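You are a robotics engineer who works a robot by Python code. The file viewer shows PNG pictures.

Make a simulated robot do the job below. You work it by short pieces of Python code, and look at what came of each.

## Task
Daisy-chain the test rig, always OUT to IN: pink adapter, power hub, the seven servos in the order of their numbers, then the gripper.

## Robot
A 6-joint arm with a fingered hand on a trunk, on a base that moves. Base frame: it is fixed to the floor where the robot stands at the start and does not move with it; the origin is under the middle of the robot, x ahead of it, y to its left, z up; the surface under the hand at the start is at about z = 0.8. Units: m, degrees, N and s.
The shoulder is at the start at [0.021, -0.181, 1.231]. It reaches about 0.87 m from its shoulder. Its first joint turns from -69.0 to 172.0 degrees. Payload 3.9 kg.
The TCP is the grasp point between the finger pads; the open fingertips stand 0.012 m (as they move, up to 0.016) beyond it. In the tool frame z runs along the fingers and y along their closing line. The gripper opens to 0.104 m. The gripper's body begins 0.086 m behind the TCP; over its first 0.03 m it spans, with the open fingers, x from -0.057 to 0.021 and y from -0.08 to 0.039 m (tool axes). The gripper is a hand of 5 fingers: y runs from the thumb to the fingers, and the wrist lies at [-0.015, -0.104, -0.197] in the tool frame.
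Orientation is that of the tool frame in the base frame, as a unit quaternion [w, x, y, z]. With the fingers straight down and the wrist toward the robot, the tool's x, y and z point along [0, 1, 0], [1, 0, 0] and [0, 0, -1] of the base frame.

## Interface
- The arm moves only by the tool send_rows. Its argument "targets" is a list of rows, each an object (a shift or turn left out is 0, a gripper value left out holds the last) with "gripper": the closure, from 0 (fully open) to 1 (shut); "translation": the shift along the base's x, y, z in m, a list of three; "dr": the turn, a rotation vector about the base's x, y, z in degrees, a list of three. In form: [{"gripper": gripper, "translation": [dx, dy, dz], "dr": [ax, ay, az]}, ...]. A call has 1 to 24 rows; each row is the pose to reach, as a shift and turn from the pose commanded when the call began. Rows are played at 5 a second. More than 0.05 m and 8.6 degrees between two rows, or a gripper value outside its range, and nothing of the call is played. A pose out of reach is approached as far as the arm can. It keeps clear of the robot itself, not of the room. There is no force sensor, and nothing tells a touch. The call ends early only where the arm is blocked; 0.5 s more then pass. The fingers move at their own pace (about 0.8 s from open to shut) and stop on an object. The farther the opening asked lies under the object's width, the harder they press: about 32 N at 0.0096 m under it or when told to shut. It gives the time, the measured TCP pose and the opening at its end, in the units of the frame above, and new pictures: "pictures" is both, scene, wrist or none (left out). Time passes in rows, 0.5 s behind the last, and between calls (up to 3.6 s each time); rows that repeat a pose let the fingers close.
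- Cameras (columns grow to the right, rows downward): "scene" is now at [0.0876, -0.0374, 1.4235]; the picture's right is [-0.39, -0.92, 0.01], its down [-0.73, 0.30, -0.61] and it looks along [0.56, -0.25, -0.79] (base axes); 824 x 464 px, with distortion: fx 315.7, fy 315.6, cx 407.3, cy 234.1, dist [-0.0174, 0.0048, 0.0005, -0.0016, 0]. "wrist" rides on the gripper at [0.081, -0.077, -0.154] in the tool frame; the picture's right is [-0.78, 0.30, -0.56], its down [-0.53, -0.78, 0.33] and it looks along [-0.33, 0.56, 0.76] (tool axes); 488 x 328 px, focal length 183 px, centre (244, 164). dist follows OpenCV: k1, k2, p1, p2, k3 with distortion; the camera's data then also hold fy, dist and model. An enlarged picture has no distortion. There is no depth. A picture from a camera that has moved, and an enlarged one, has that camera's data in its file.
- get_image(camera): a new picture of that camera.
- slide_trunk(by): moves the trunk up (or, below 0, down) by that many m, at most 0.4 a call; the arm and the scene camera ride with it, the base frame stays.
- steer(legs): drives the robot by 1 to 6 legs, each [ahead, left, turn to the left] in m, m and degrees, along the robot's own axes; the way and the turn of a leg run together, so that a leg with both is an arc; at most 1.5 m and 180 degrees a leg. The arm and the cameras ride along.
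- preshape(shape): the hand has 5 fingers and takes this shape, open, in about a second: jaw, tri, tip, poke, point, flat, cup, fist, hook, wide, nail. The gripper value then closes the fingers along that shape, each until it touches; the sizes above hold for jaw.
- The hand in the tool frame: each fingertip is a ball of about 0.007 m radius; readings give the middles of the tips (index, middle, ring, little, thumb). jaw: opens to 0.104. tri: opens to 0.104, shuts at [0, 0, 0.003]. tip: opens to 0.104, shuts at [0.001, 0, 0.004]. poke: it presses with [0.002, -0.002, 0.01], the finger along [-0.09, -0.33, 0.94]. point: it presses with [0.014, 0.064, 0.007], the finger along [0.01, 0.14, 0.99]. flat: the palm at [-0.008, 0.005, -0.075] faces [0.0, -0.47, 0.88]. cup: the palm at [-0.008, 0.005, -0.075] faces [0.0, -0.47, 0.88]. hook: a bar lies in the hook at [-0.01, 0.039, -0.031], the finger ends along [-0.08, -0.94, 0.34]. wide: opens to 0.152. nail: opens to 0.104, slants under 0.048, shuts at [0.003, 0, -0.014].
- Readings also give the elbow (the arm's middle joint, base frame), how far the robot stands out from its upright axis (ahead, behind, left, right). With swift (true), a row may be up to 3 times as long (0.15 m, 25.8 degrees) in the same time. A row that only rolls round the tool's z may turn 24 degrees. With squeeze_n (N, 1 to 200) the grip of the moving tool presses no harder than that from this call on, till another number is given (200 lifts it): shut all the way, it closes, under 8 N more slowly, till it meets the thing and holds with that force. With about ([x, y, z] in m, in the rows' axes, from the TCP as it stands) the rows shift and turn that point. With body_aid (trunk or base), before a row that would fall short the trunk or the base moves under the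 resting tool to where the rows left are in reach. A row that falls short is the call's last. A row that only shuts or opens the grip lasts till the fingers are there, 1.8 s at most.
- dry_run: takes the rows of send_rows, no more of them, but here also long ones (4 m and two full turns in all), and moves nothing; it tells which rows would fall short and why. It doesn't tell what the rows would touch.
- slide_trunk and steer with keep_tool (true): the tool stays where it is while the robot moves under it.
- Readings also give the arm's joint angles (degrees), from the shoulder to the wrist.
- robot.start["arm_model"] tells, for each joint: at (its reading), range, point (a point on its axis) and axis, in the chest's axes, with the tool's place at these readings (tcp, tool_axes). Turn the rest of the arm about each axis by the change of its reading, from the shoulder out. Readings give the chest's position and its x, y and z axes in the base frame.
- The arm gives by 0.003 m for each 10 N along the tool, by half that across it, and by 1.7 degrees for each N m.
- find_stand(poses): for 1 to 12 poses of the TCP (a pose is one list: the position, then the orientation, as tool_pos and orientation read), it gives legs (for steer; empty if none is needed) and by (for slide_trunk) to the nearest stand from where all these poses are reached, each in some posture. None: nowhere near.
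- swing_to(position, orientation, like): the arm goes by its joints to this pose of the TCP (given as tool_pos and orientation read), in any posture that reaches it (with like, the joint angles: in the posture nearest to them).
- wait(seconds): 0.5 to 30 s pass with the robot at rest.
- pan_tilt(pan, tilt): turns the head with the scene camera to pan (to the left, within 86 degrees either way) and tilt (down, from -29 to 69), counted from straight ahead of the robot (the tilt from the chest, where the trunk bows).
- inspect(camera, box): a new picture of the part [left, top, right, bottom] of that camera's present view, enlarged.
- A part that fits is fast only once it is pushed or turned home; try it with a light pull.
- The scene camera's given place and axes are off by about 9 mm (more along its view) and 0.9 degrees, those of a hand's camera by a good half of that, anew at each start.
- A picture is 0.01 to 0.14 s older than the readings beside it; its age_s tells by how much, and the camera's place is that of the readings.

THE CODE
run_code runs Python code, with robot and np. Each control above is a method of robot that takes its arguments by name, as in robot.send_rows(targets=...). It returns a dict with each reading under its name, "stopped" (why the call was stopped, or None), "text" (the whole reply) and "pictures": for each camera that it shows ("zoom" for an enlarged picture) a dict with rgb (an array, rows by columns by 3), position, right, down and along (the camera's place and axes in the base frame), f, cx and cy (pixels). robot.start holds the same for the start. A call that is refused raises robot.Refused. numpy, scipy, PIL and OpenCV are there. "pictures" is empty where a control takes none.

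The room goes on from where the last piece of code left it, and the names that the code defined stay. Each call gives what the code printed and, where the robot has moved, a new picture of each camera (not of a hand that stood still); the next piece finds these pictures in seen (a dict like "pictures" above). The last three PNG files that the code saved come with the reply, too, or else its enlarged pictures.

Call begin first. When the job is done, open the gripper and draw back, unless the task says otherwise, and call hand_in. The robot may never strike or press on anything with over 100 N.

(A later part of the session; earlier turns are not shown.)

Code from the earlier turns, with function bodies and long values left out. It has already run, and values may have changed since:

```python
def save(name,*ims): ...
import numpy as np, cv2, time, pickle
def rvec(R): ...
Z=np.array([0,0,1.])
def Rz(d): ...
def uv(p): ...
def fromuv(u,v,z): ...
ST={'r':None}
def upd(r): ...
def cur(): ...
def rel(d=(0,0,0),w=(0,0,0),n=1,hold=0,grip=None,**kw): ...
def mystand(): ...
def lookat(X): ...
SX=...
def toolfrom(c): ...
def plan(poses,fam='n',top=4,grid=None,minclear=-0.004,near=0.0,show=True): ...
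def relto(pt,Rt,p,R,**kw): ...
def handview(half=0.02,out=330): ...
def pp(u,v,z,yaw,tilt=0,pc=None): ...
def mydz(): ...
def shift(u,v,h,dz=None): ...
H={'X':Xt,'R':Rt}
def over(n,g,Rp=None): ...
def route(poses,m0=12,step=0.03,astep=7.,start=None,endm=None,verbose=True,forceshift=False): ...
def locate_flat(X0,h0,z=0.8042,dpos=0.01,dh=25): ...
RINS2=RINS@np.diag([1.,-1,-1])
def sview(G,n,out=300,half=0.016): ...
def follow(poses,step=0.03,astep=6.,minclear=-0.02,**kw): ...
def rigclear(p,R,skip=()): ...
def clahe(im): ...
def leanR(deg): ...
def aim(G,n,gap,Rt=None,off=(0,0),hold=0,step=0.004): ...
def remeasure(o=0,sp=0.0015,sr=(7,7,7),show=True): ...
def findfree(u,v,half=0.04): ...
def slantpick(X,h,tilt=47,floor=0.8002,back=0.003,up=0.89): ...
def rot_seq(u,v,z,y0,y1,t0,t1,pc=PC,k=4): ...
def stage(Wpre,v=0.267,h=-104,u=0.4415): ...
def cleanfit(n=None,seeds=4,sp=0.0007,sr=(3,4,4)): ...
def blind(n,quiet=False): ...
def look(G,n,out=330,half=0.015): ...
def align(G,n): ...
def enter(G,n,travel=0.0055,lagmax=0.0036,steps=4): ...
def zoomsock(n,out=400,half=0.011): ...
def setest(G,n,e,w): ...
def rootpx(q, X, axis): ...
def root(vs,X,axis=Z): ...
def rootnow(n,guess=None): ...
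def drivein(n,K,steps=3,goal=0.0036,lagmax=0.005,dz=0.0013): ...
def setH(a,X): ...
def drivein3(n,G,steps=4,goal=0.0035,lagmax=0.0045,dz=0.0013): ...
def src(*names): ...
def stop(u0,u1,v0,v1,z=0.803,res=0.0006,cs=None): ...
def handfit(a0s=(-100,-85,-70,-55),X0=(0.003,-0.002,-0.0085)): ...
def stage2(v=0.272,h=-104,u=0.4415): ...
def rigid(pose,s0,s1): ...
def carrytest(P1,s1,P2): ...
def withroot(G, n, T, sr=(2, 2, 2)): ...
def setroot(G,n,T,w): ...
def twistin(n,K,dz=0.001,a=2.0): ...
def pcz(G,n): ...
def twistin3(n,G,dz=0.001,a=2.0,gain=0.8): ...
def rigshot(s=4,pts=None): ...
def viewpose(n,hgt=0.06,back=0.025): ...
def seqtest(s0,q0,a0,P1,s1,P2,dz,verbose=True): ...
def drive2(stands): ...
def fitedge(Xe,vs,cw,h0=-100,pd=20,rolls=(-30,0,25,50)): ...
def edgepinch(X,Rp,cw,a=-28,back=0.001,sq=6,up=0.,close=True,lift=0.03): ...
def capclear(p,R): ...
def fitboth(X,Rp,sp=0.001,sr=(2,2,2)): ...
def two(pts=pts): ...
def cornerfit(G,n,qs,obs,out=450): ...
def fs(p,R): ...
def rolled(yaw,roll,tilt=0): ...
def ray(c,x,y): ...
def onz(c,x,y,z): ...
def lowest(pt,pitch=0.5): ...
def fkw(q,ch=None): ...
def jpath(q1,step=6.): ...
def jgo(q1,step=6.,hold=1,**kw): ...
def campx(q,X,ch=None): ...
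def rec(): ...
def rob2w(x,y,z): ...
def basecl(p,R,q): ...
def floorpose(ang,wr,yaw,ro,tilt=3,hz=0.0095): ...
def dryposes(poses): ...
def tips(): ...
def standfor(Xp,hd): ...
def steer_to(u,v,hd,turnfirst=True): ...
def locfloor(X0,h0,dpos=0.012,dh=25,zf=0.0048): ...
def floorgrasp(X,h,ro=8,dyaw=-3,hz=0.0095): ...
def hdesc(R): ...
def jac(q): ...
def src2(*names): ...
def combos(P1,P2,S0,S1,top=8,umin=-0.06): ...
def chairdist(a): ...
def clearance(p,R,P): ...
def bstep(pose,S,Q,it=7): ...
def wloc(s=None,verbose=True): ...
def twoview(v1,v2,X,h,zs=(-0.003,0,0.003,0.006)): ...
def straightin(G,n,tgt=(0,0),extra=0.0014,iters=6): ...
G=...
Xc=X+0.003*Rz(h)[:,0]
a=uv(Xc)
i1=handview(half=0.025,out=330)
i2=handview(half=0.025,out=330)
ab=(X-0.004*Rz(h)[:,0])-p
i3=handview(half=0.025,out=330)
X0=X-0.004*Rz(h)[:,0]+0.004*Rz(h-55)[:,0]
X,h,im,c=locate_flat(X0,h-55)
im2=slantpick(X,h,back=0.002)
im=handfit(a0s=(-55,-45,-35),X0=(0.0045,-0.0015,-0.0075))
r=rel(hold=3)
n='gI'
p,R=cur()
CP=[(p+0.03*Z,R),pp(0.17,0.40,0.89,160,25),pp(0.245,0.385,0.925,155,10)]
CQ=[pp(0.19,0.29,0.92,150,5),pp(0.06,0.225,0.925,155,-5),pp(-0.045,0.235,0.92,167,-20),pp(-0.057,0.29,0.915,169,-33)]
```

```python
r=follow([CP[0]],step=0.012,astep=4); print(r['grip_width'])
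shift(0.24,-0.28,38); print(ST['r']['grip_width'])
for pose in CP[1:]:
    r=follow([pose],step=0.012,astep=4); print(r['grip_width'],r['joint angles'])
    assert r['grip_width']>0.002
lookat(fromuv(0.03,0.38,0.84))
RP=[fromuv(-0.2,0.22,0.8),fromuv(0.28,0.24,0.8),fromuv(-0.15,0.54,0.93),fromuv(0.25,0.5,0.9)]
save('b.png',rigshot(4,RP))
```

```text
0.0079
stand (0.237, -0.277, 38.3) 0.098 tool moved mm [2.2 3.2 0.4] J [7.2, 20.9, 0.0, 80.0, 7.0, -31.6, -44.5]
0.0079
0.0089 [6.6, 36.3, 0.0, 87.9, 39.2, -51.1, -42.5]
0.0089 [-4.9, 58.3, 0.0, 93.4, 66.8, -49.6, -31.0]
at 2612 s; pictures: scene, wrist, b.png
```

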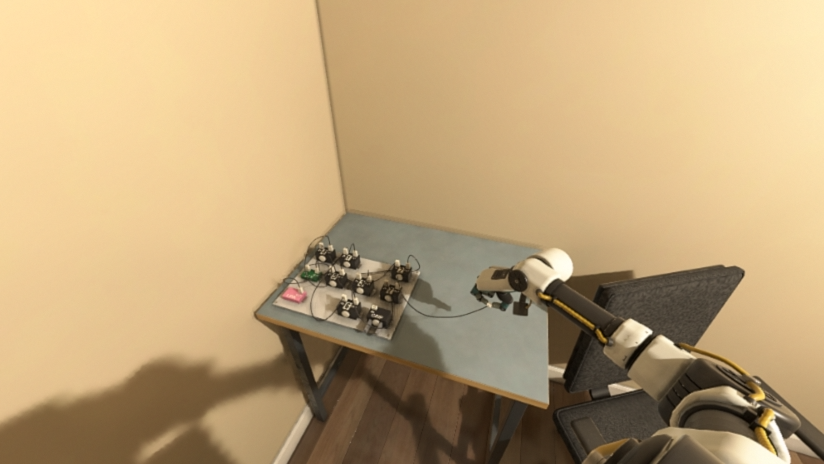

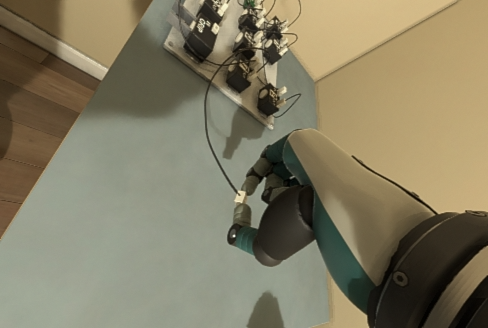

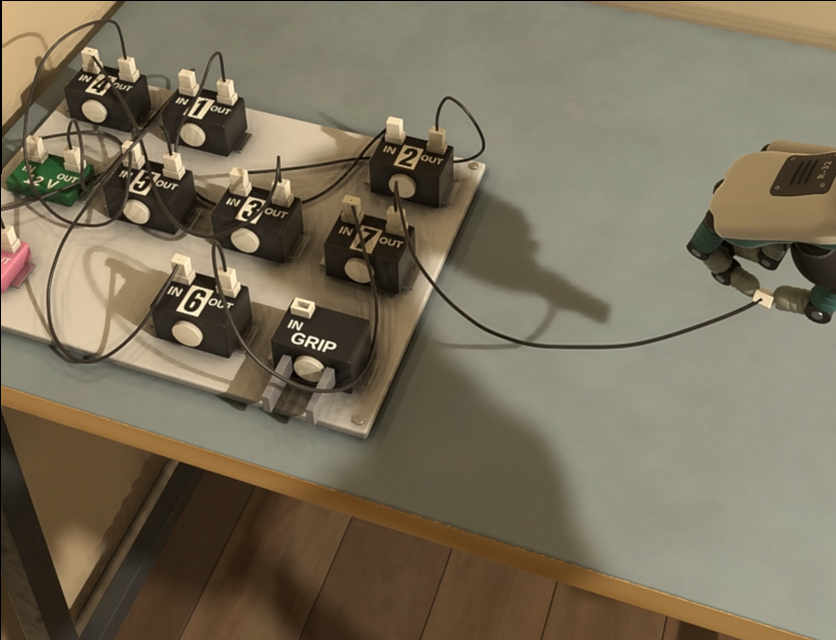

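```python
for nm in ['follow','route','doroute','shift','over','aim','blind','straightin','twistin3','cleanfit','remeasure']:
    try: src2(nm)
    except Exception as e: print(nm,e)
print(cur())
```

```text
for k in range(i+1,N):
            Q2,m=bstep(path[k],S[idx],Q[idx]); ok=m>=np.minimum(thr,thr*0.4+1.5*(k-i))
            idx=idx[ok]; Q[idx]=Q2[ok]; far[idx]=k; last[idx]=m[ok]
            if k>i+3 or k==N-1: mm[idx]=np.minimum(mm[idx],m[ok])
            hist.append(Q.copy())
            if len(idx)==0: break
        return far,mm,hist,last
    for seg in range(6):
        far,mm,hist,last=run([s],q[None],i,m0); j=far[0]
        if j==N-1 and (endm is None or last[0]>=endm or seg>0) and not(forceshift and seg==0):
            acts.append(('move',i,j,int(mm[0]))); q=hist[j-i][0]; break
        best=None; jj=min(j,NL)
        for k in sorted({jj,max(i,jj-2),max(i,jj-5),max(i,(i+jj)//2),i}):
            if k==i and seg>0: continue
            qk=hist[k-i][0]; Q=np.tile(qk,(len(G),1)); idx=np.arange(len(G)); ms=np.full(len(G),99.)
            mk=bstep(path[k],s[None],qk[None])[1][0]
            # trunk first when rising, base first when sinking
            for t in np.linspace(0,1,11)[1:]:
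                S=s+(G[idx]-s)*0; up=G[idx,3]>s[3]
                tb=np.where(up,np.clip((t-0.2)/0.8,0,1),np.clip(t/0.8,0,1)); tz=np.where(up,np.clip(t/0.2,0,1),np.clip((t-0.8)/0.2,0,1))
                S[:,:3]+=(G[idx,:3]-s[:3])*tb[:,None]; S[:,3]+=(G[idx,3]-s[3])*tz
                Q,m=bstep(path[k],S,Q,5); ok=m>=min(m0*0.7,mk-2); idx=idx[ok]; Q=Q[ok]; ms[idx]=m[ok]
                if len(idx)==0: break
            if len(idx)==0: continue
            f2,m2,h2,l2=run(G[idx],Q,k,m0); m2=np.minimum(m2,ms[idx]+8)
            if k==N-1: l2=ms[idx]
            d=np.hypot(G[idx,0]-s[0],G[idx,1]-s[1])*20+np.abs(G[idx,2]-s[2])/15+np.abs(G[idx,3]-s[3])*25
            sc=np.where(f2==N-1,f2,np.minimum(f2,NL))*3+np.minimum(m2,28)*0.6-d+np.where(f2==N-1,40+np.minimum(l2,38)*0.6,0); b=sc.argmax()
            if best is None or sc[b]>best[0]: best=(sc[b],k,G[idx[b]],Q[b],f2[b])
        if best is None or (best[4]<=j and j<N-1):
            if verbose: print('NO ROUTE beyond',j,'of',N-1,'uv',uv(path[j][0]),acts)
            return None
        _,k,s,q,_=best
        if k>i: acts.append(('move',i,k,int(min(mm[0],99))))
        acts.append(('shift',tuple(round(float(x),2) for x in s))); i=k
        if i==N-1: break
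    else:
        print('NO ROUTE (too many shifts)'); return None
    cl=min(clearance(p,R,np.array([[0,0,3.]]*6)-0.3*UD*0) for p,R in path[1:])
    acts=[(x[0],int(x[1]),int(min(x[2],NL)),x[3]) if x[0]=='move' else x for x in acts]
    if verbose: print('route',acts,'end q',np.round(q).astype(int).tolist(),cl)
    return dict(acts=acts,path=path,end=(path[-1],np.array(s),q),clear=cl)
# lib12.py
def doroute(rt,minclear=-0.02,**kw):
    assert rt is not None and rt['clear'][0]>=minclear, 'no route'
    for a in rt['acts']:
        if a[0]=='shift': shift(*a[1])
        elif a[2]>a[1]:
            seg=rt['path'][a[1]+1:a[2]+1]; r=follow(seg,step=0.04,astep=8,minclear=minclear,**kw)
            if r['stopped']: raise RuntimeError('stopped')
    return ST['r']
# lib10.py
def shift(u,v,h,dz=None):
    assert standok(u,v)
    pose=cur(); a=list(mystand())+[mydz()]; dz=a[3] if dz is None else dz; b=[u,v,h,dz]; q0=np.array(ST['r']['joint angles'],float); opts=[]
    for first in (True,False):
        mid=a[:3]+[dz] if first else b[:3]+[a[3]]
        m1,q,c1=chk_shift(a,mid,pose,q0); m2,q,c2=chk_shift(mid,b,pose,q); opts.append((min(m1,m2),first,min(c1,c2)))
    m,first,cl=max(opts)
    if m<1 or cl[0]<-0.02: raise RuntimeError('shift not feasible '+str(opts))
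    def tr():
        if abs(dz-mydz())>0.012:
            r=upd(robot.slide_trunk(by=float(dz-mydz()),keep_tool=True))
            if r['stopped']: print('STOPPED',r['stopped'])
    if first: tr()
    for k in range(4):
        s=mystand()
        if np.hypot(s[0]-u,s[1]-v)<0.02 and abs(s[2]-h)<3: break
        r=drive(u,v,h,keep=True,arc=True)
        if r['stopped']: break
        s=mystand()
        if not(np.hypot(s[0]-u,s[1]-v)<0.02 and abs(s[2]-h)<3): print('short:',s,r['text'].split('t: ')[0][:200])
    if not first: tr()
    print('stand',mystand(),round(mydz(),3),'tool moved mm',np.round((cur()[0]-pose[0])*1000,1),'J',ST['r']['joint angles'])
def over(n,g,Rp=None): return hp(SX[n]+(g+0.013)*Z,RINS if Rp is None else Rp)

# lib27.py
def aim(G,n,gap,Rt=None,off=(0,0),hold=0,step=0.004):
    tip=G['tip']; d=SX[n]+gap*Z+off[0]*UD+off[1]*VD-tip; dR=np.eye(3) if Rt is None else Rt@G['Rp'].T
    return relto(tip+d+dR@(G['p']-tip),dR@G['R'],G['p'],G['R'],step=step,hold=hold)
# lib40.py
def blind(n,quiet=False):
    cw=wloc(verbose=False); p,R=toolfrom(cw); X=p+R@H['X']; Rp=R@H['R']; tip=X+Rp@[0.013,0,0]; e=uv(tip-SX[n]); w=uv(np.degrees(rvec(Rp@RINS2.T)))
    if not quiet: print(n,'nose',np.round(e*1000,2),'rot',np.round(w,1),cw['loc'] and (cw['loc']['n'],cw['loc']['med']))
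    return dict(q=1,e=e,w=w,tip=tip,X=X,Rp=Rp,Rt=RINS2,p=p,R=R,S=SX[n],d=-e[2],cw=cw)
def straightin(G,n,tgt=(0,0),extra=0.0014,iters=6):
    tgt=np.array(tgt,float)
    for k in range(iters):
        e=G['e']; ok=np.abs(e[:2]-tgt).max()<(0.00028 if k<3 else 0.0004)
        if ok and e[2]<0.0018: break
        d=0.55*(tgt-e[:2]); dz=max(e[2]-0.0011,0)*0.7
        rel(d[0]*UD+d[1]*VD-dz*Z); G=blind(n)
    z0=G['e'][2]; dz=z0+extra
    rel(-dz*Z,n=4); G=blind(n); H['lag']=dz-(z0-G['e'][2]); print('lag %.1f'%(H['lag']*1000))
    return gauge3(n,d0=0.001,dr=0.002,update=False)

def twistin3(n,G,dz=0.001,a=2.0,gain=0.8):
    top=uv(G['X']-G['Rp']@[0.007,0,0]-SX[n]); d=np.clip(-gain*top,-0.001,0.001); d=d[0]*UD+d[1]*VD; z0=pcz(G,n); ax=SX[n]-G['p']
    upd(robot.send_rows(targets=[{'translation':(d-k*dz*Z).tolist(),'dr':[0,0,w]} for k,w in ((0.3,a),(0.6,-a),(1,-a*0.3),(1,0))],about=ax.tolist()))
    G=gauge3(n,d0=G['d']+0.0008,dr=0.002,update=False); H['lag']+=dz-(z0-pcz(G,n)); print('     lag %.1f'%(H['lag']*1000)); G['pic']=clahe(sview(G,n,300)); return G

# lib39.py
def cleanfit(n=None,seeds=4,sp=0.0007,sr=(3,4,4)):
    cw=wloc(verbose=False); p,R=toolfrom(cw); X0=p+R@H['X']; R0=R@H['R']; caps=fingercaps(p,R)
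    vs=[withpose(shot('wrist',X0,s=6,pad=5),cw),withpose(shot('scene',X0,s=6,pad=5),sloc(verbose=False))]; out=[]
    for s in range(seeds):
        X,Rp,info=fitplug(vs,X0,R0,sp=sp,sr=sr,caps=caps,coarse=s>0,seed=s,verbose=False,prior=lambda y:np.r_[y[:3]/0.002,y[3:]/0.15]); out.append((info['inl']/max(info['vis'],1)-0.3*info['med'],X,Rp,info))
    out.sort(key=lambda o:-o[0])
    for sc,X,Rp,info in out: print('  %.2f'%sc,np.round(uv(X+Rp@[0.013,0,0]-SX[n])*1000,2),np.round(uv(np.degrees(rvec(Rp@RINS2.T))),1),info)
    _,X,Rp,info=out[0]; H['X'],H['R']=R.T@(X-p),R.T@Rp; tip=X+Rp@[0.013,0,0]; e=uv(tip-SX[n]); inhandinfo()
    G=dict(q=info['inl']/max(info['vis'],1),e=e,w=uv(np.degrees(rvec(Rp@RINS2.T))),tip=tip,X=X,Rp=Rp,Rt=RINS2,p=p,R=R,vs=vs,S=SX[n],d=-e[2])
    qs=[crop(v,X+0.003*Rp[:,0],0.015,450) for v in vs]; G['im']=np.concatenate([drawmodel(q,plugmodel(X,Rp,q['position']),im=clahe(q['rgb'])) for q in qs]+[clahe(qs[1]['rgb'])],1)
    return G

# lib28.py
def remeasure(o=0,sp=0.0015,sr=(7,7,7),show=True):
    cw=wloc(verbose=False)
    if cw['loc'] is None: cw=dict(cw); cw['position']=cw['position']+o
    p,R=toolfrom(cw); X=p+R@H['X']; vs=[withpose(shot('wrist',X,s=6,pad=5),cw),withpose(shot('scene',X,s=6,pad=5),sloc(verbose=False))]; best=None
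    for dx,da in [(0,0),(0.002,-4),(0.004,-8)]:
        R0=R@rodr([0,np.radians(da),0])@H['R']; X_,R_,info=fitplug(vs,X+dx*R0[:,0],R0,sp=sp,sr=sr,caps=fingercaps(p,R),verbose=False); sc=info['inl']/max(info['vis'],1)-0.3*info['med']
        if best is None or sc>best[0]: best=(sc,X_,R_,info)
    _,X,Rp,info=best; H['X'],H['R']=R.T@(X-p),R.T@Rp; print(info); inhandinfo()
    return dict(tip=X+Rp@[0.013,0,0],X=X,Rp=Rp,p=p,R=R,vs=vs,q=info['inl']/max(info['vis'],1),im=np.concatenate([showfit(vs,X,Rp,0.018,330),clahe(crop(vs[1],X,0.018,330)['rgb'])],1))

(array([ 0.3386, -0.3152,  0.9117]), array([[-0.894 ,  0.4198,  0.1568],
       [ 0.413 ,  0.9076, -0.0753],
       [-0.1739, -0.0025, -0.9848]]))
at 2612 s; pictures: none, as the robot has not moved
```

```python
print(mystand(), mydz(), ST['r']['joint angles'], ST['r'].get('opening'))
lookat(fromuv(0.08,0.38,0.83))
```

```text
(0.237, -0.277, 38.3) 0.09683168316831672 [-4.7, 58.2, 0.0, 93.3, 66.7, -49.7, -31.1] None
at 2613 s; pictures: scene, wrist
```

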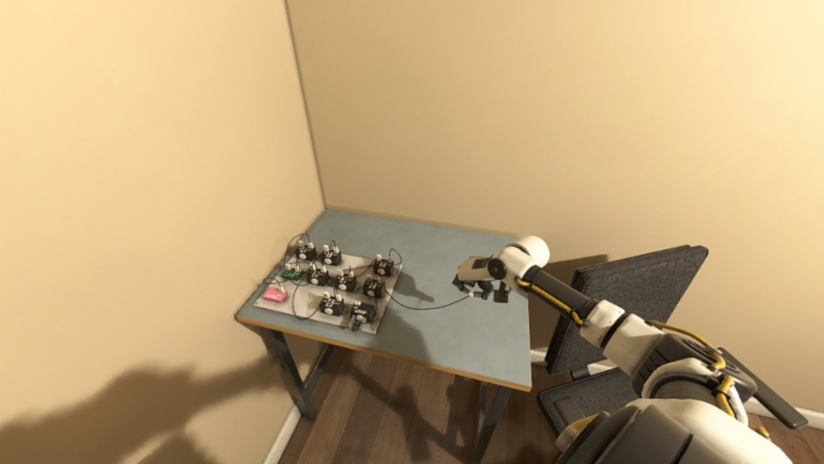

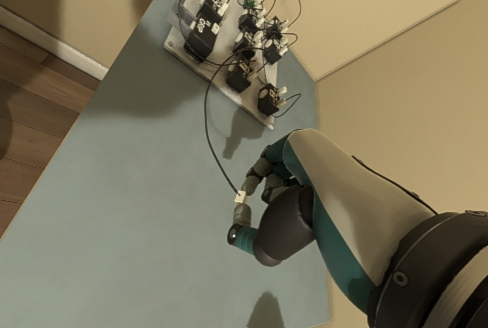

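```python
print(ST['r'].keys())
for nm in ['follow','pp','hp','PR','leanR']:
    src2(nm)
print([np.round(uv(c[0]),3) for c in CQ])
fin=[over(n,0.04),over(n,0.018)]
rt=route(CQ+fin,endm=25)
```

```text
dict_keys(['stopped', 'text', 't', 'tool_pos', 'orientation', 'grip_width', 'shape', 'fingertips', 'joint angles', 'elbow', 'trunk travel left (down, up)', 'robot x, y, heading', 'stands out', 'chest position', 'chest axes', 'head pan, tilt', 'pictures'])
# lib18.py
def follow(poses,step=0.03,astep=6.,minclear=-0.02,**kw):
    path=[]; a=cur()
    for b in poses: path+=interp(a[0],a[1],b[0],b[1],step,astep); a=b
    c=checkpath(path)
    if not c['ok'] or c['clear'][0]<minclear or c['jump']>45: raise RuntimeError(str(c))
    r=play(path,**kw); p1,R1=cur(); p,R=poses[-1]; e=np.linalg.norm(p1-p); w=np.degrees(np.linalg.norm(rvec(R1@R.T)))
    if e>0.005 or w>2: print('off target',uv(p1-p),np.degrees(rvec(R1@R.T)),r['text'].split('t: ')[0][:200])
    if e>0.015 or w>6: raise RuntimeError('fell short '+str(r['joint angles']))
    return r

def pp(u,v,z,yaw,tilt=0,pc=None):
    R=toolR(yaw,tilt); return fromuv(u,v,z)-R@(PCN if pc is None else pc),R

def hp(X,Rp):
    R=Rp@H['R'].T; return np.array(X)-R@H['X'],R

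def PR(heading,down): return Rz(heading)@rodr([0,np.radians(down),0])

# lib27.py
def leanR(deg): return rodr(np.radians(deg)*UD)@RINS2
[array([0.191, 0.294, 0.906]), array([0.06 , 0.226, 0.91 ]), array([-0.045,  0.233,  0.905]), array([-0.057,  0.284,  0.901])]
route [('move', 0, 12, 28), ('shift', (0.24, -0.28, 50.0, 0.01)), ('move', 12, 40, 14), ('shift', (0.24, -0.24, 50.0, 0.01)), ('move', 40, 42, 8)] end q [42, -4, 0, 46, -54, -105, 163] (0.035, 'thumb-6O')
at 2613 s; pictures: none, as the robot has not moved
```

```python
r=follow(CQ[:1],step=0.012)
print(r['grip_width'],r['joint angles'])
shift(0.24,-0.24,50,0.03)
print(ST['r']['grip_width'])
lookat(fromuv(0.05,0.33,0.85))
```

```text
0.0079 [-11.8, 49.6, 0.0, 111.2, 47.1, -54.7, -6.8]
Traceback (most recent call last):
  File "code573", line 3, in <module>
    shift(0.24,-0.24,50,0.03)
    ~~~~~^^^^^^^^^^^^^^^^^^^^
RuntimeError: shift not feasible [(-1, True, (0.136, 'thumb-table')), (-1, False, (0.136, 'thumb-table'))]
at 2615 s; pictures: scene, wrist
```

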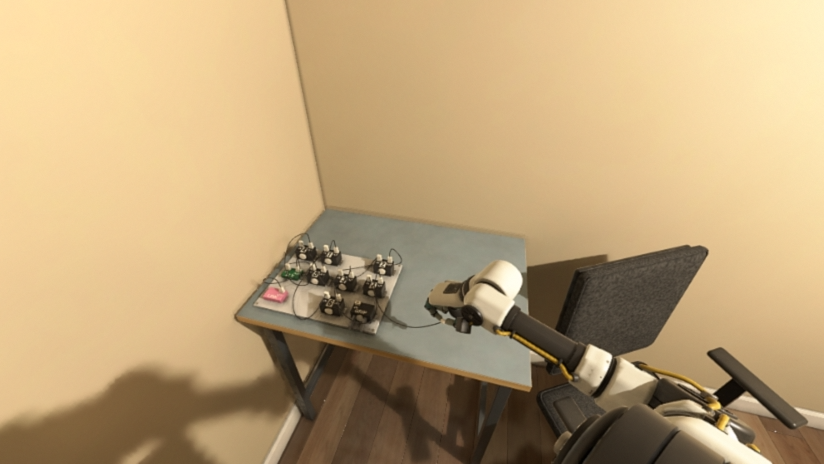

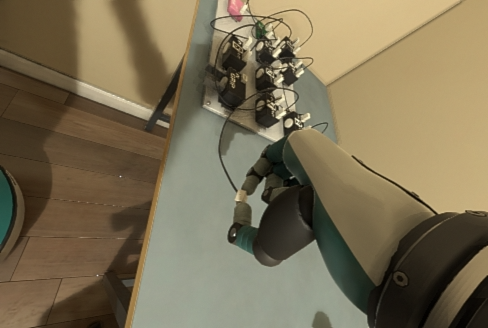

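```python
r=upd(robot.wait(seconds=0.5)); print(r['grip_width'],r['fingertips'])
lookat(cur()[0])
G=remeasure(); save(G['im'],'a.png')
rt=route(CQ[1:]+fin,endm=25)
```

```text
0.0079 [[0.004, 0.0081, -0.0142], [-0.009, -0.0023, -0.054], [-0.0246, -0.0055, -0.0613], [-0.0372, -0.0072, -0.0675], [0.0016, -0.0166, -0.015]]
{'n': 75, 'vis': 91, 'inl': 60, 'med': 0.28}
in tool [  6.1  -2.6 -10.4] a -45.2 yaw -4.3 roll 2.6 | tips in plug frame [-2.  10.4  4.7] [  1.  -14.2   5.8] w 0.0079
Traceback (most recent call last):
  File "code574", line 3, in <module>
    G=remeasure(); save(G['im'],'a.png')
                   ~~~~^^^^^^^^^^^^^^^^^
  File "code4", line 6, in save
    h=max(i.shape[0] for i in ims)
  File "code4", line 6, in <genexpr>
    h=max(i.shape[0] for i in ims)
          ^^^^^^^
AttributeError: 'str' object has no attribute 'shape'
at 2617 s; pictures: scene, wrist, 10984_zoom.png, 10986_zoom.png, 10988_zoom.png
```

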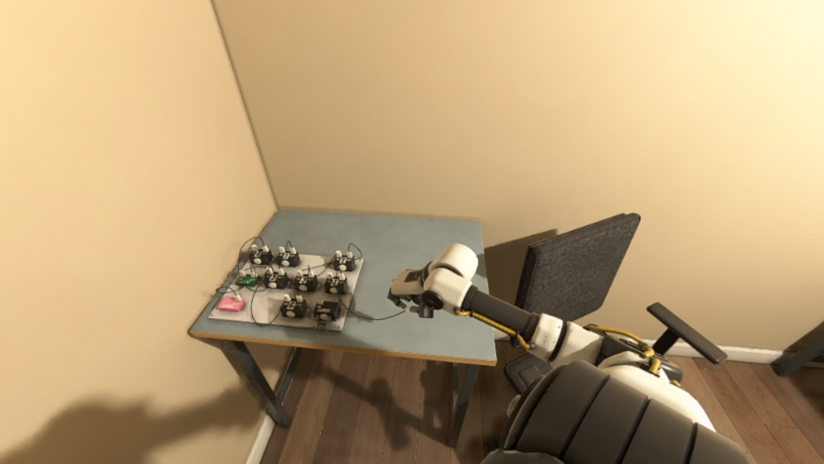

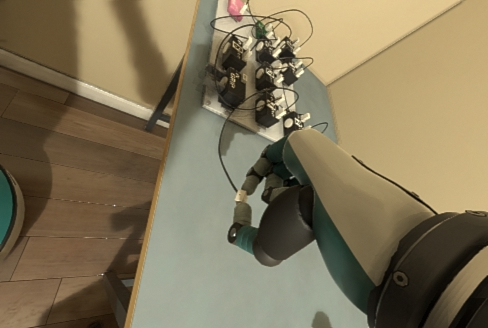

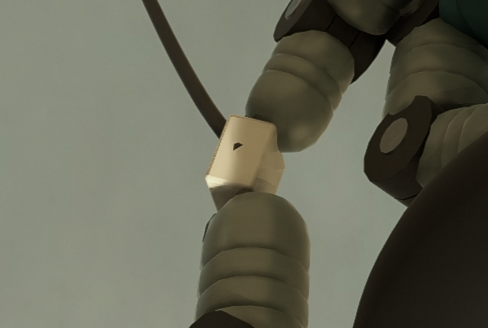

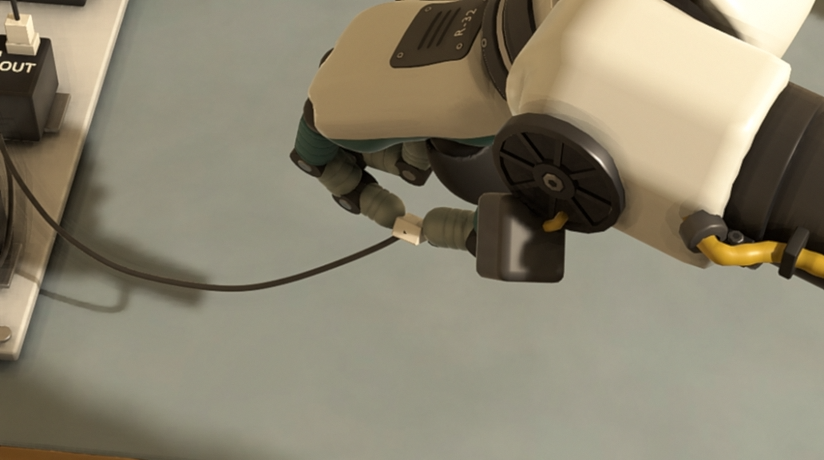

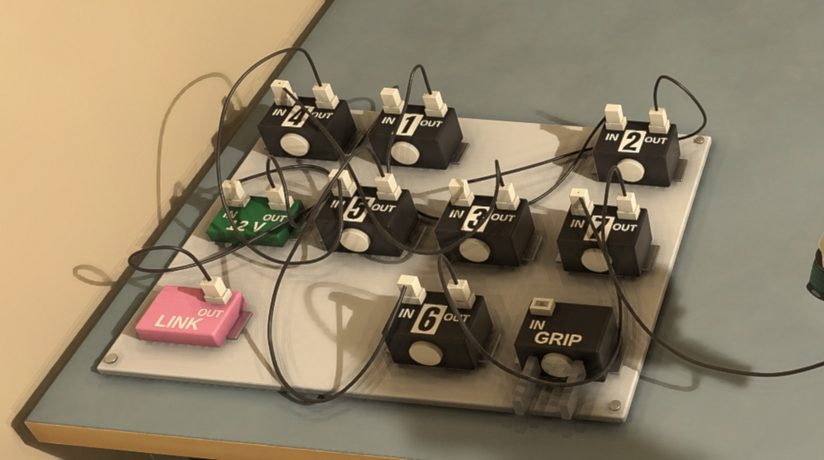

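```python
fin=[over(n,0.04),over(n,0.018)]
rt=route(CQ[1:]+fin,endm=25)
rt2=route(CQ[1:2]+[pp(-0.045,0.235,0.92,167,-20)],endm=20)
src2('chk_shift'); src2('bstep')
```

```text
(name, *ims)
NO ROUTE (too many shifts)
route [('move', 0, 9, 28)] end q [33, 12, 0, 71, 48, -86, -32] (0.093, 'thumb-jaws')
# lib10.py
# lib45.py
at 2617 s; pictures: none, as the robot has not moved
```

```python
import io,contextlib
buf=io.StringIO()
with contextlib.redirect_stdout(buf): src2('route')
print(buf.getvalue()[:1500])
src2('standok'); src2('bmargin')
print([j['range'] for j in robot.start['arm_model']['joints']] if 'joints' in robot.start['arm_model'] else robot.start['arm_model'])
for p_,R_ in CQ[1:]+fin: print(np.round(uv(p_),3),np.round(uv(R_[:,2]),2),np.round(uv(R_[:,1]),2))
```

```text
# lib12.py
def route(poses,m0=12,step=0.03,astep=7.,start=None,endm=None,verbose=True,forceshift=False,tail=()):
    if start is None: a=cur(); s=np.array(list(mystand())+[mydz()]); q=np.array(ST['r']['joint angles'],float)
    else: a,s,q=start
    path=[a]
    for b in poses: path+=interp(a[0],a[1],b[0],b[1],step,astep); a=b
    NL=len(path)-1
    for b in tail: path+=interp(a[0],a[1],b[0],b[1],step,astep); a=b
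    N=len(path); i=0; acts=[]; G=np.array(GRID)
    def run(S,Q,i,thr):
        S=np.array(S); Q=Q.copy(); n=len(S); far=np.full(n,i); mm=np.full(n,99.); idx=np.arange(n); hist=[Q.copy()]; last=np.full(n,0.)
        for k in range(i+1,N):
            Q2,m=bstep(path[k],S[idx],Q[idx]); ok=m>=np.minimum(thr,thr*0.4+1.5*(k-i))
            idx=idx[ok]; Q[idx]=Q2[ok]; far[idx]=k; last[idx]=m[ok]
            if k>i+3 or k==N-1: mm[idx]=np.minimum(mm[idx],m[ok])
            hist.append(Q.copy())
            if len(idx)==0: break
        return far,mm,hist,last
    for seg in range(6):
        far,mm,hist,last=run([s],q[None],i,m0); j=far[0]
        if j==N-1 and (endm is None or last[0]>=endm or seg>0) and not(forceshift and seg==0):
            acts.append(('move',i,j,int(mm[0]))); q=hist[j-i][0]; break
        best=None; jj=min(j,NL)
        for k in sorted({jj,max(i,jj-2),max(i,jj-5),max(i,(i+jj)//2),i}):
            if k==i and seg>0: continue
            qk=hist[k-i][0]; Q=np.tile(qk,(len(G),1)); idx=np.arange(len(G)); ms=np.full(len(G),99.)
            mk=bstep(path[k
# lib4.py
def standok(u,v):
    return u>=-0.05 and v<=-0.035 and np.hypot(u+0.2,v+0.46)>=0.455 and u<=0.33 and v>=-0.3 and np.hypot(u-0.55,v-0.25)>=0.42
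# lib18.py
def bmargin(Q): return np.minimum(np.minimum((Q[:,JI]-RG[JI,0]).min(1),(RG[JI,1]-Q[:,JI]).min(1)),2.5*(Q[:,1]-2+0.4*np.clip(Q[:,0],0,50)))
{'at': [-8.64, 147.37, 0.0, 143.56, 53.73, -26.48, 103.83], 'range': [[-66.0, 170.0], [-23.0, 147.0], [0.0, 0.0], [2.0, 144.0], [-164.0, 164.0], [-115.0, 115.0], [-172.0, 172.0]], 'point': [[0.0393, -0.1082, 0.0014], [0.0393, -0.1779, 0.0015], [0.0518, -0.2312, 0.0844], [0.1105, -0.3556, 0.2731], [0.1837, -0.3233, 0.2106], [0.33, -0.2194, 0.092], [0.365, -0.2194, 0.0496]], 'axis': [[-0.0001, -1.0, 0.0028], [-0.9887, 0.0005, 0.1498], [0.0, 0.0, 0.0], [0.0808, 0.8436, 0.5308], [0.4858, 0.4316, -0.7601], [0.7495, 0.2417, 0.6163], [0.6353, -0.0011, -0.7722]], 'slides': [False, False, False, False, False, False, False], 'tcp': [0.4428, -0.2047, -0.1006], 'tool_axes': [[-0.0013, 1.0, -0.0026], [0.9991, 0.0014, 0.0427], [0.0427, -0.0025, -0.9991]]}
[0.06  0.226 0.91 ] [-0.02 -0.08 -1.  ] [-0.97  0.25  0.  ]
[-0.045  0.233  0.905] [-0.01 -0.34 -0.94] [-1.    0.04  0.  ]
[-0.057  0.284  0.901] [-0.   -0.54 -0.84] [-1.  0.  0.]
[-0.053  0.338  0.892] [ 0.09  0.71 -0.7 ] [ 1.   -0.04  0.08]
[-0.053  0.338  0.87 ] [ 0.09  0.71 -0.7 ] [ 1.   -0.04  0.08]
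at 2617 s; pictures: none, as the robot has not moved
```

```python
fin=[over(n,0.04,RINS2),over(n,0.018,RINS2)]
for p_,R_ in fin: print(np.round(uv(p_),3),np.round(uv(R_[:,2]),2),np.round(uv(R_[:,1]),2))
print(np.round(H['R'],2)); print(np.round(uv(RINS2.T),2))
rt=route(CQ[1:]+fin,endm=25)
```

```text
[-0.061  0.332  0.892] [-0.09 -0.71 -0.7 ] [-1.    0.04  0.08]
[-0.061  0.332  0.87 ] [-0.09 -0.71 -0.7 ] [-1.    0.04  0.08]
[[-0.71 -0.02 -0.71]
 [-0.08  1.    0.04]
 [ 0.7   0.09 -0.71]]
[[ 0.  0. -1.]
 [-1.  0.  0.]
 [-0.  1.  0.]]
route [('move', 0, 8, 28), ('shift', (0.24, -0.16, 60.0, 0.1)), ('move', 8, 14, 37)] end q [20, 39, 0, 56, 97, -77, -35] (0.02, 'palm-7I')
at 2617 s; pictures: none, as the robot has not moved
```

```python
r=follow(CQ[1:2],step=0.012); print(r['grip_width'],r['joint angles'])
lookat(fromuv(0.0,0.33,0.85))
im1=rigshot(3.5,[fromuv(-0.15,0.2,0.85),fromuv(0.2,0.5,0.85)])
```

```text
0.0079 [8.5, 20.2, 0.0, 106.5, 38.0, -80.2, -17.2]
at 2621 s; pictures: scene, wrist, 10993_zoom.png
```

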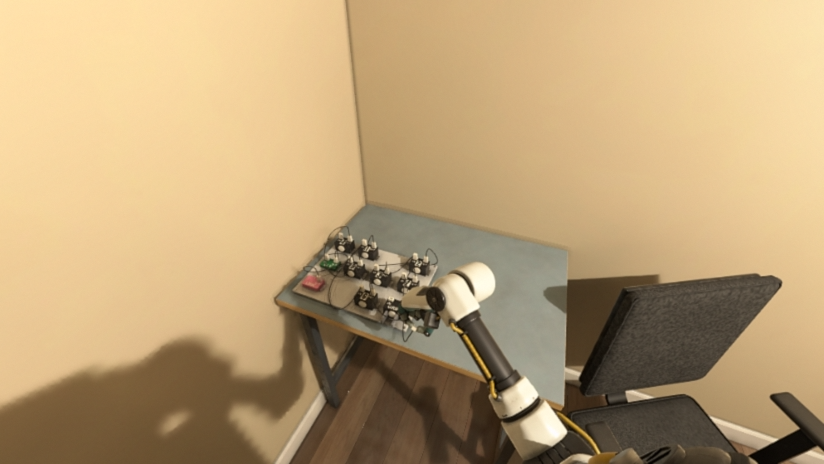

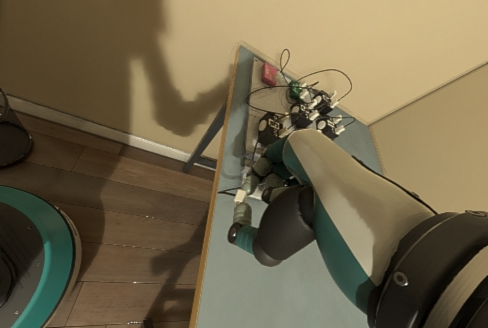

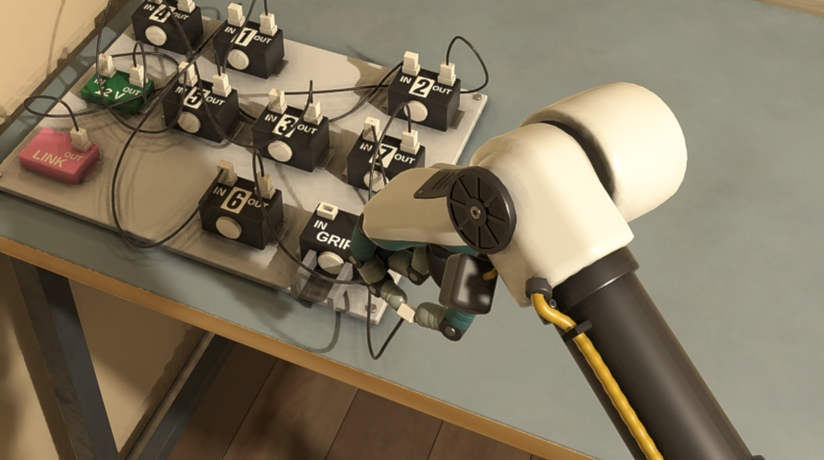

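```python
r=follow(CQ[2:3],step=0.012); print(r['grip_width'],r['joint angles'])
rt=route(CQ[3:]+fin,endm=30,forceshift=True)
im1=rigshot(3.5,[fromuv(-0.15,0.2,0.85),fromuv(0.1,0.45,0.85)])
```

```text
0.0079 [32.8, 11.9, 0.0, 72.2, 47.7, -86.9, -31.5]
route [('shift', (0.24, -0.16, 60.0, 0.1)), ('move', 0, 5, 37)] end q [20, 39, 0, 56, 97, -77, -35] (0.02, 'palm-7I')
at 2624 s; pictures: scene, wrist, 10997_zoom.png
```

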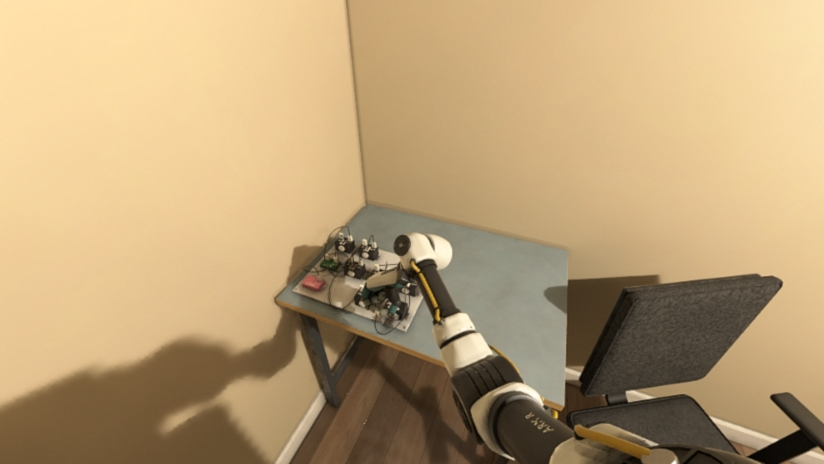

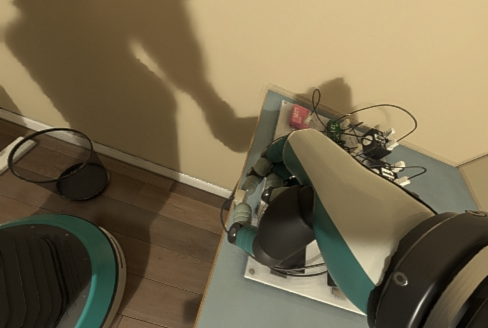

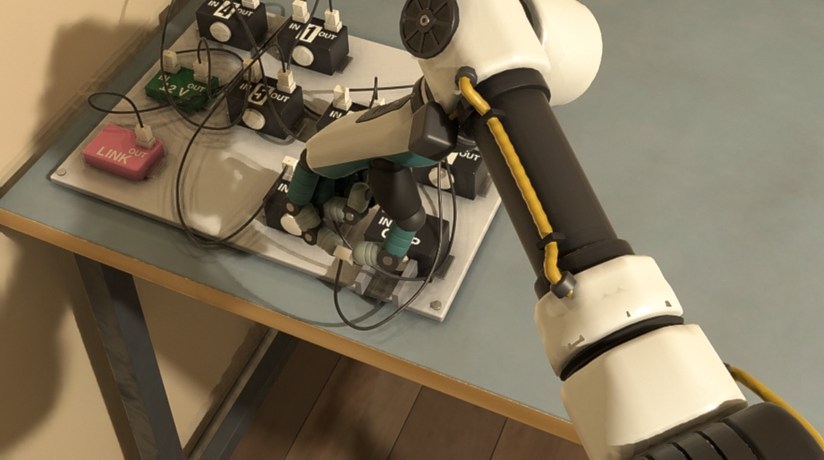

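```python
shift(0.24,-0.16,60,0.1)
print(ST['r']['grip_width'])
r=follow(CQ[3:]+fin[:1],step=0.012,astep=5); print(r['grip_width'],r['joint angles'])
lookat(SX[n]*0.6+0.4*fromuv(-0.18,0.42,0.84))
G=remeasure(); 
im1=rigshot(3.5,[fromuv(-0.15,0.2,0.85),fromuv(0.1,0.45,0.85)])
save('a.png',G['im'])
```

```text
stand (0.246, -0.157, 59.5) 0.098 tool moved mm [ 1.9 -3.1  1.6] J [-6.8, 38.1, 0.0, 114.1, 57.9, -65.1, 2.2]
0.0079
0.0079 [17.3, 41.6, 0.0, 64.9, 97.6, -75.8, -28.3]
{'n': 113, 'vis': 136, 'inl': 100, 'med': 0.23}
in tool [ 5.7 -1.9 -9.2] a -46.5 yaw -1.0 roll -2.1 | tips in plug frame [-2.4 10.1  4.4] [ -0.7 -14.5   7.5] w 0.0079
at 2632 s; pictures: scene, wrist, a.png
```

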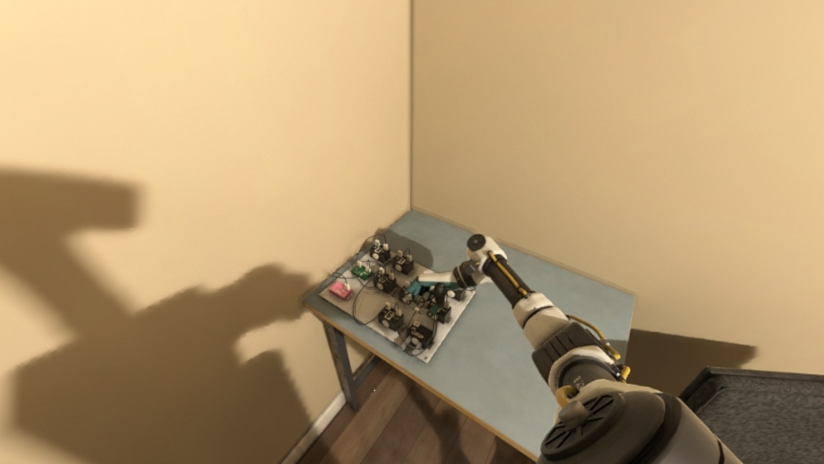

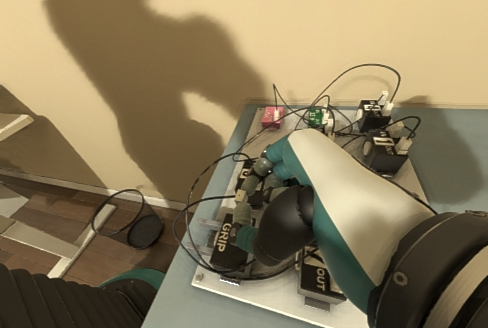

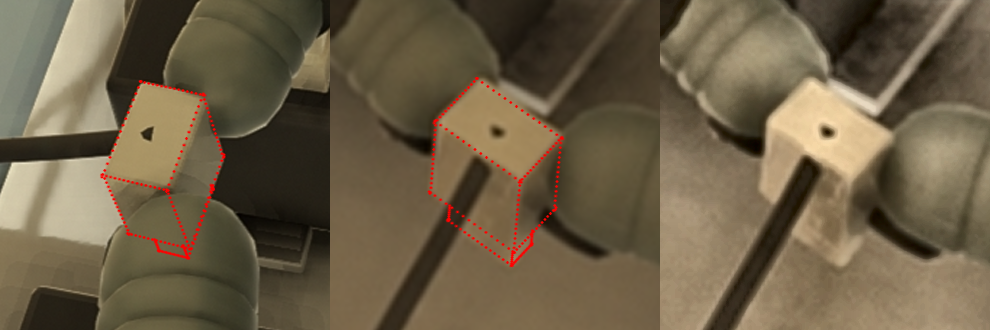

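```python
r=follow([over(n,0.018,RINS2)],step=0.006,astep=3); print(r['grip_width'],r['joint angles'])
G=remeasure(); print(np.round(uv(G['tip']-SX[n])*1000,1), np.round(uv(np.degrees(rvec(G['Rp']@RINS2.T))),1)); 
src2('rigclear')
im1=rigshot(5,[fromuv(-0.13,0.28,0.85),fromuv(0.03,0.45,0.87)])
save('a.png',G['im']); save('b.png',im1['rgb'] if isinstance(im1,dict) else im1)
```

```text
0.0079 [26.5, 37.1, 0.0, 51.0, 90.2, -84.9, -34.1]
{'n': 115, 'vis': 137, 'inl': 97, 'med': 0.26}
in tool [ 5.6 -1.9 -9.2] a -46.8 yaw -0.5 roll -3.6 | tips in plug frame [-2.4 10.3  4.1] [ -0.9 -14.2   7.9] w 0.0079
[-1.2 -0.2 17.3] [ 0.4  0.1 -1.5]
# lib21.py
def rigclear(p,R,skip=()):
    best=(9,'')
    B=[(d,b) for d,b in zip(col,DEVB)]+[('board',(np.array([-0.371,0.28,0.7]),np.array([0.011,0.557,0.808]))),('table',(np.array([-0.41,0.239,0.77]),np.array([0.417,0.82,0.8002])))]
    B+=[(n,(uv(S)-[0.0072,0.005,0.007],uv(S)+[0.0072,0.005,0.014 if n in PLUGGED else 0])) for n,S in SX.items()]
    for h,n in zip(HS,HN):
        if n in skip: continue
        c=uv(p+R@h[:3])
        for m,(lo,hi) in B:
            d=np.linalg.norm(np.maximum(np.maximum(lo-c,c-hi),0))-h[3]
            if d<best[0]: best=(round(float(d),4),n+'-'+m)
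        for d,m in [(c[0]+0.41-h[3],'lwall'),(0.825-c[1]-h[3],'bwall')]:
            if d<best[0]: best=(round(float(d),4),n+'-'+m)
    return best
at 2633 s; pictures: scene, wrist, a.png, b.png
```

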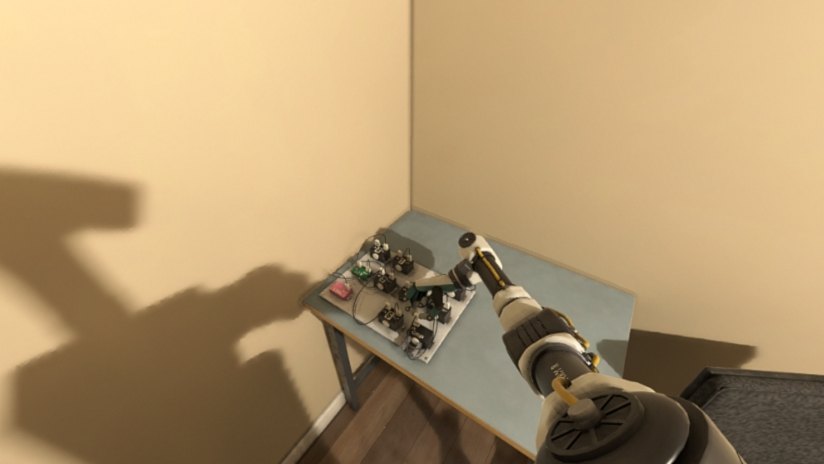

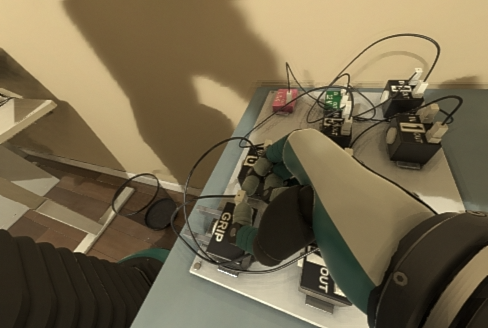

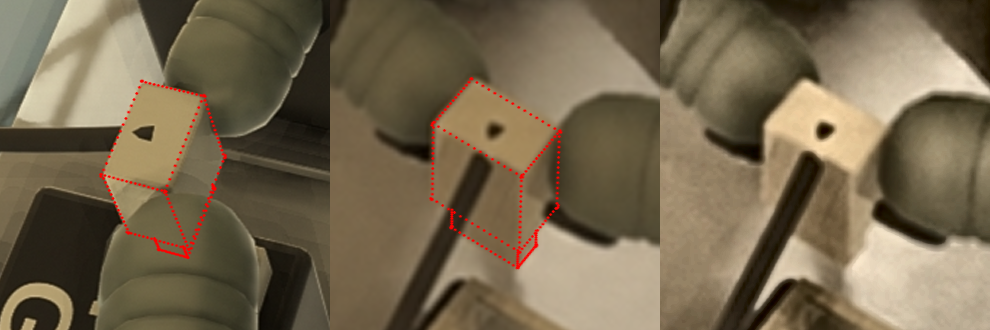

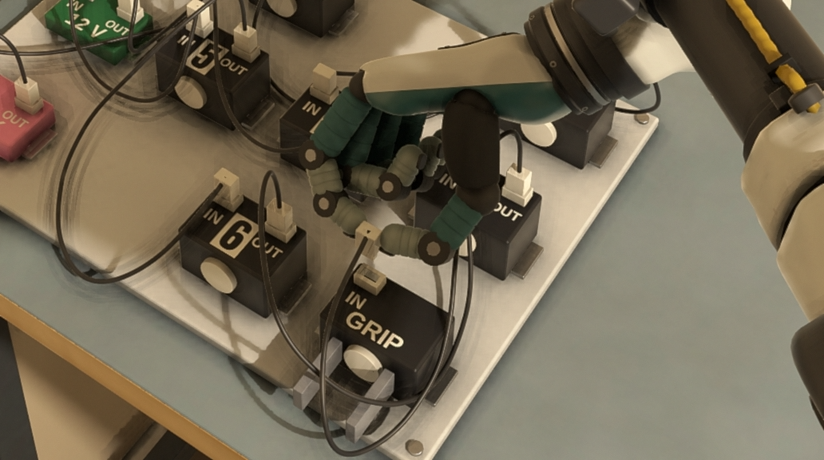

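```python
print(rigclear(*over(n,-0.003,leanR(2)),skip=()))
aim(G,n,0.005,leanR(1.5),hold=1)
G=cleanfit(n); print(ST['r']['joint angles']); save('a.png',G['im'])
```

```text
(0.0009, 'palm-7I')
  0.59 [-0.92 -0.09  5.27] [ 1.  -0.1  0. ] {'n': 112, 'vis': 135, 'inl': 91, 'med': 0.27}
  0.58 [-0.93 -0.09  5.26] [ 0.9 -0.1 -0.3] {'n': 110, 'vis': 135, 'inl': 90, 'med': 0.28}
  0.57 [-0.99 -0.07  5.23] [ 1.   0.3 -0.3] {'n': 111, 'vis': 135, 'inl': 87, 'med': 0.25}
  0.54 [-0.98 -0.09  5.22] [ 0.8  0.3 -0.8] {'n': 110, 'vis': 135, 'inl': 83, 'med': 0.25}
in tool [ 5.6 -1.9 -9.1] a -46.3 yaw -1.1 roll -3.6 | tips in plug frame [-2.6 10.2  4.2] [ -0.9 -14.3   8. ] w 0.0079
[29.2, 35.7, 0.0, 45.8, 87.7, -85.8, -38.7]
at 2635 s; pictures: scene, wrist, a.png
```

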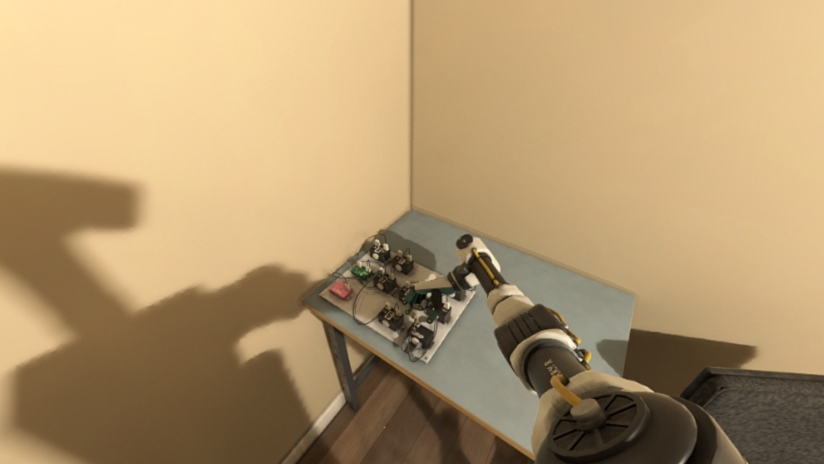

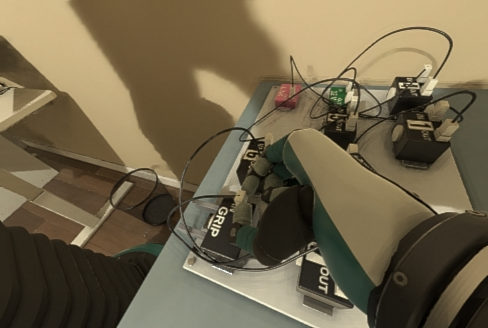

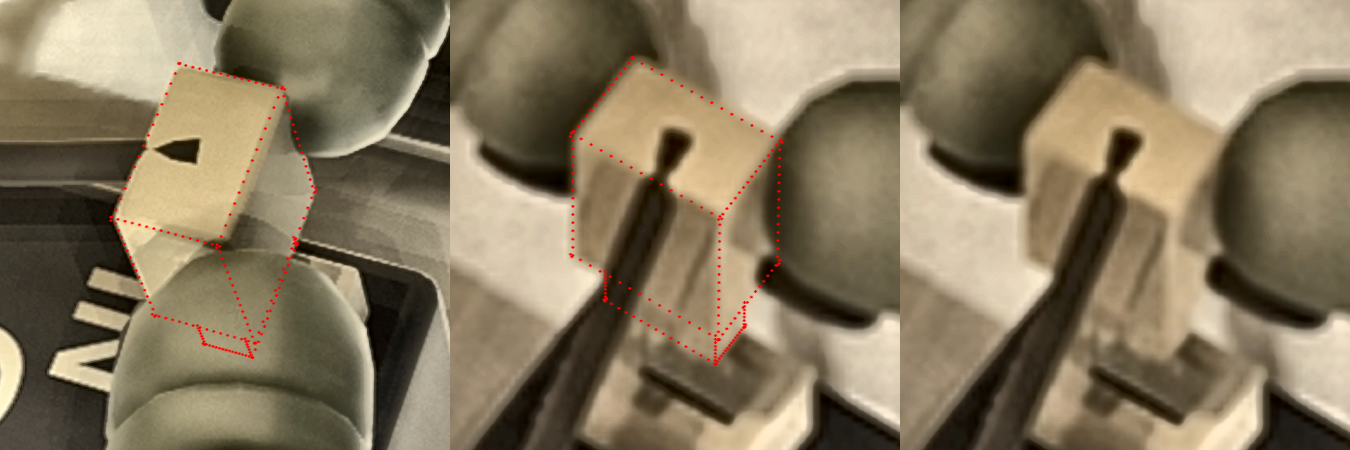

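```python
aim(G,n,0.0026,leanR(2)); G=blind(n); G=straightin(G,n)
print(ST['r']['grip_width'])
save('a.png',clahe(sview(G,n,400)))
```

```text
gI nose [ 1.16 -0.58  3.03] rot [ 1.9 -0.1  0.1] (15, 0.11)
gI nose [ 0.22 -0.35  1.62] rot [ 1.8 -0.1  0. ] (15, 0.12)
gI nose [ 0.24 -0.1   0.89] rot [ 1.9 -0.1  0.1] (15, 0.12)
gI nose [-0.12 -0.02 -0.93] rot [ 1.9 -0.1  0.1] (16, 0.15)
lag 0.5
gI depth 0.2 rot [ 2.  -0.4  0.9] q 0.77 w 0.0080 pinch [ 1.6  4.8 14.3]
0.008
at 2638 s; pictures: scene, wrist, a.png
```

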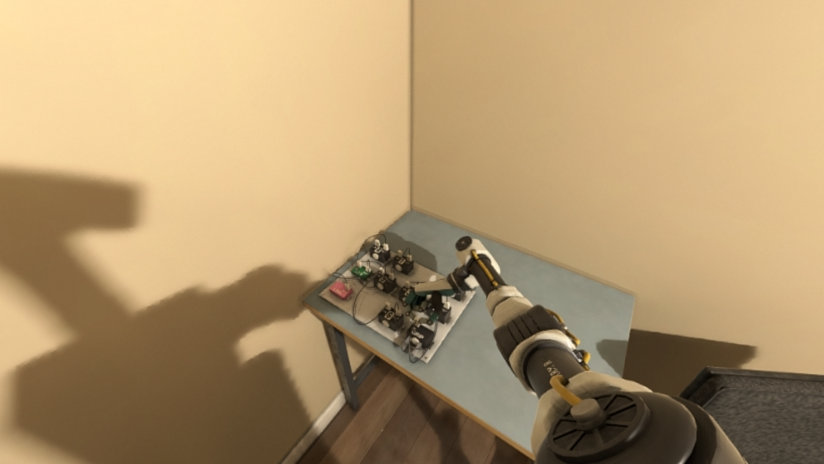

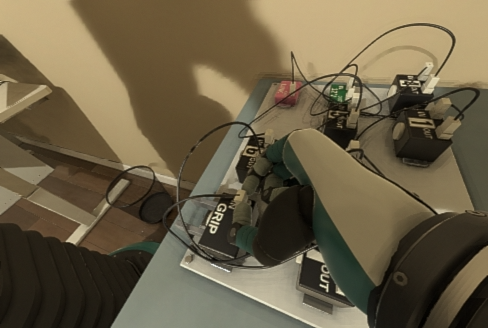

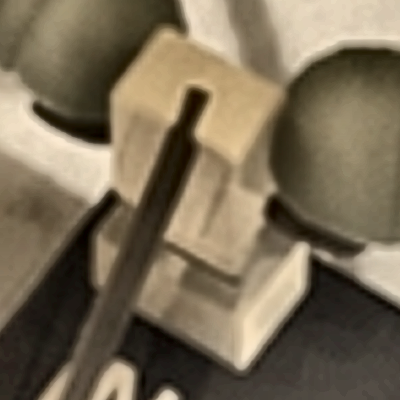

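```python
src2('gauge3')
G=twistin3(n,G,0.0009,2,gain=0.45); P1=G['pic']
save('a.png',P1)
```

```text
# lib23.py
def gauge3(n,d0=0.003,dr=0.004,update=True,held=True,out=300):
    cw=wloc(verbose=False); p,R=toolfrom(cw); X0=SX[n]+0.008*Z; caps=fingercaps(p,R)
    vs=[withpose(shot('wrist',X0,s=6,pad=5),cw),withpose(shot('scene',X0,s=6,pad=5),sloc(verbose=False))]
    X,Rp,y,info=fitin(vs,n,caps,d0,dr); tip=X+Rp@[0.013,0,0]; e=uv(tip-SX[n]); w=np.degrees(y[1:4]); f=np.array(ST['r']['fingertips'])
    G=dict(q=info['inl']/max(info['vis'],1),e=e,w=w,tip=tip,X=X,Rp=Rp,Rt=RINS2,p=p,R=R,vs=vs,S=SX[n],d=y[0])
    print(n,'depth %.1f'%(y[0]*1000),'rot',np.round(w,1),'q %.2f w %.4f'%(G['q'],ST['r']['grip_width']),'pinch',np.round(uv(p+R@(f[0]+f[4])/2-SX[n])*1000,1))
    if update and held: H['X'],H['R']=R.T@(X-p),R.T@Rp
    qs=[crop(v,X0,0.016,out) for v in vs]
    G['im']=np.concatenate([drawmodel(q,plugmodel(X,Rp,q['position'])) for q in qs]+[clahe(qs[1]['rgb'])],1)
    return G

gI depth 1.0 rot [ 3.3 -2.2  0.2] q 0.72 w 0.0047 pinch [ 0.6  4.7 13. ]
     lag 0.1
at 2639 s; pictures: scene, wrist, a.png
```

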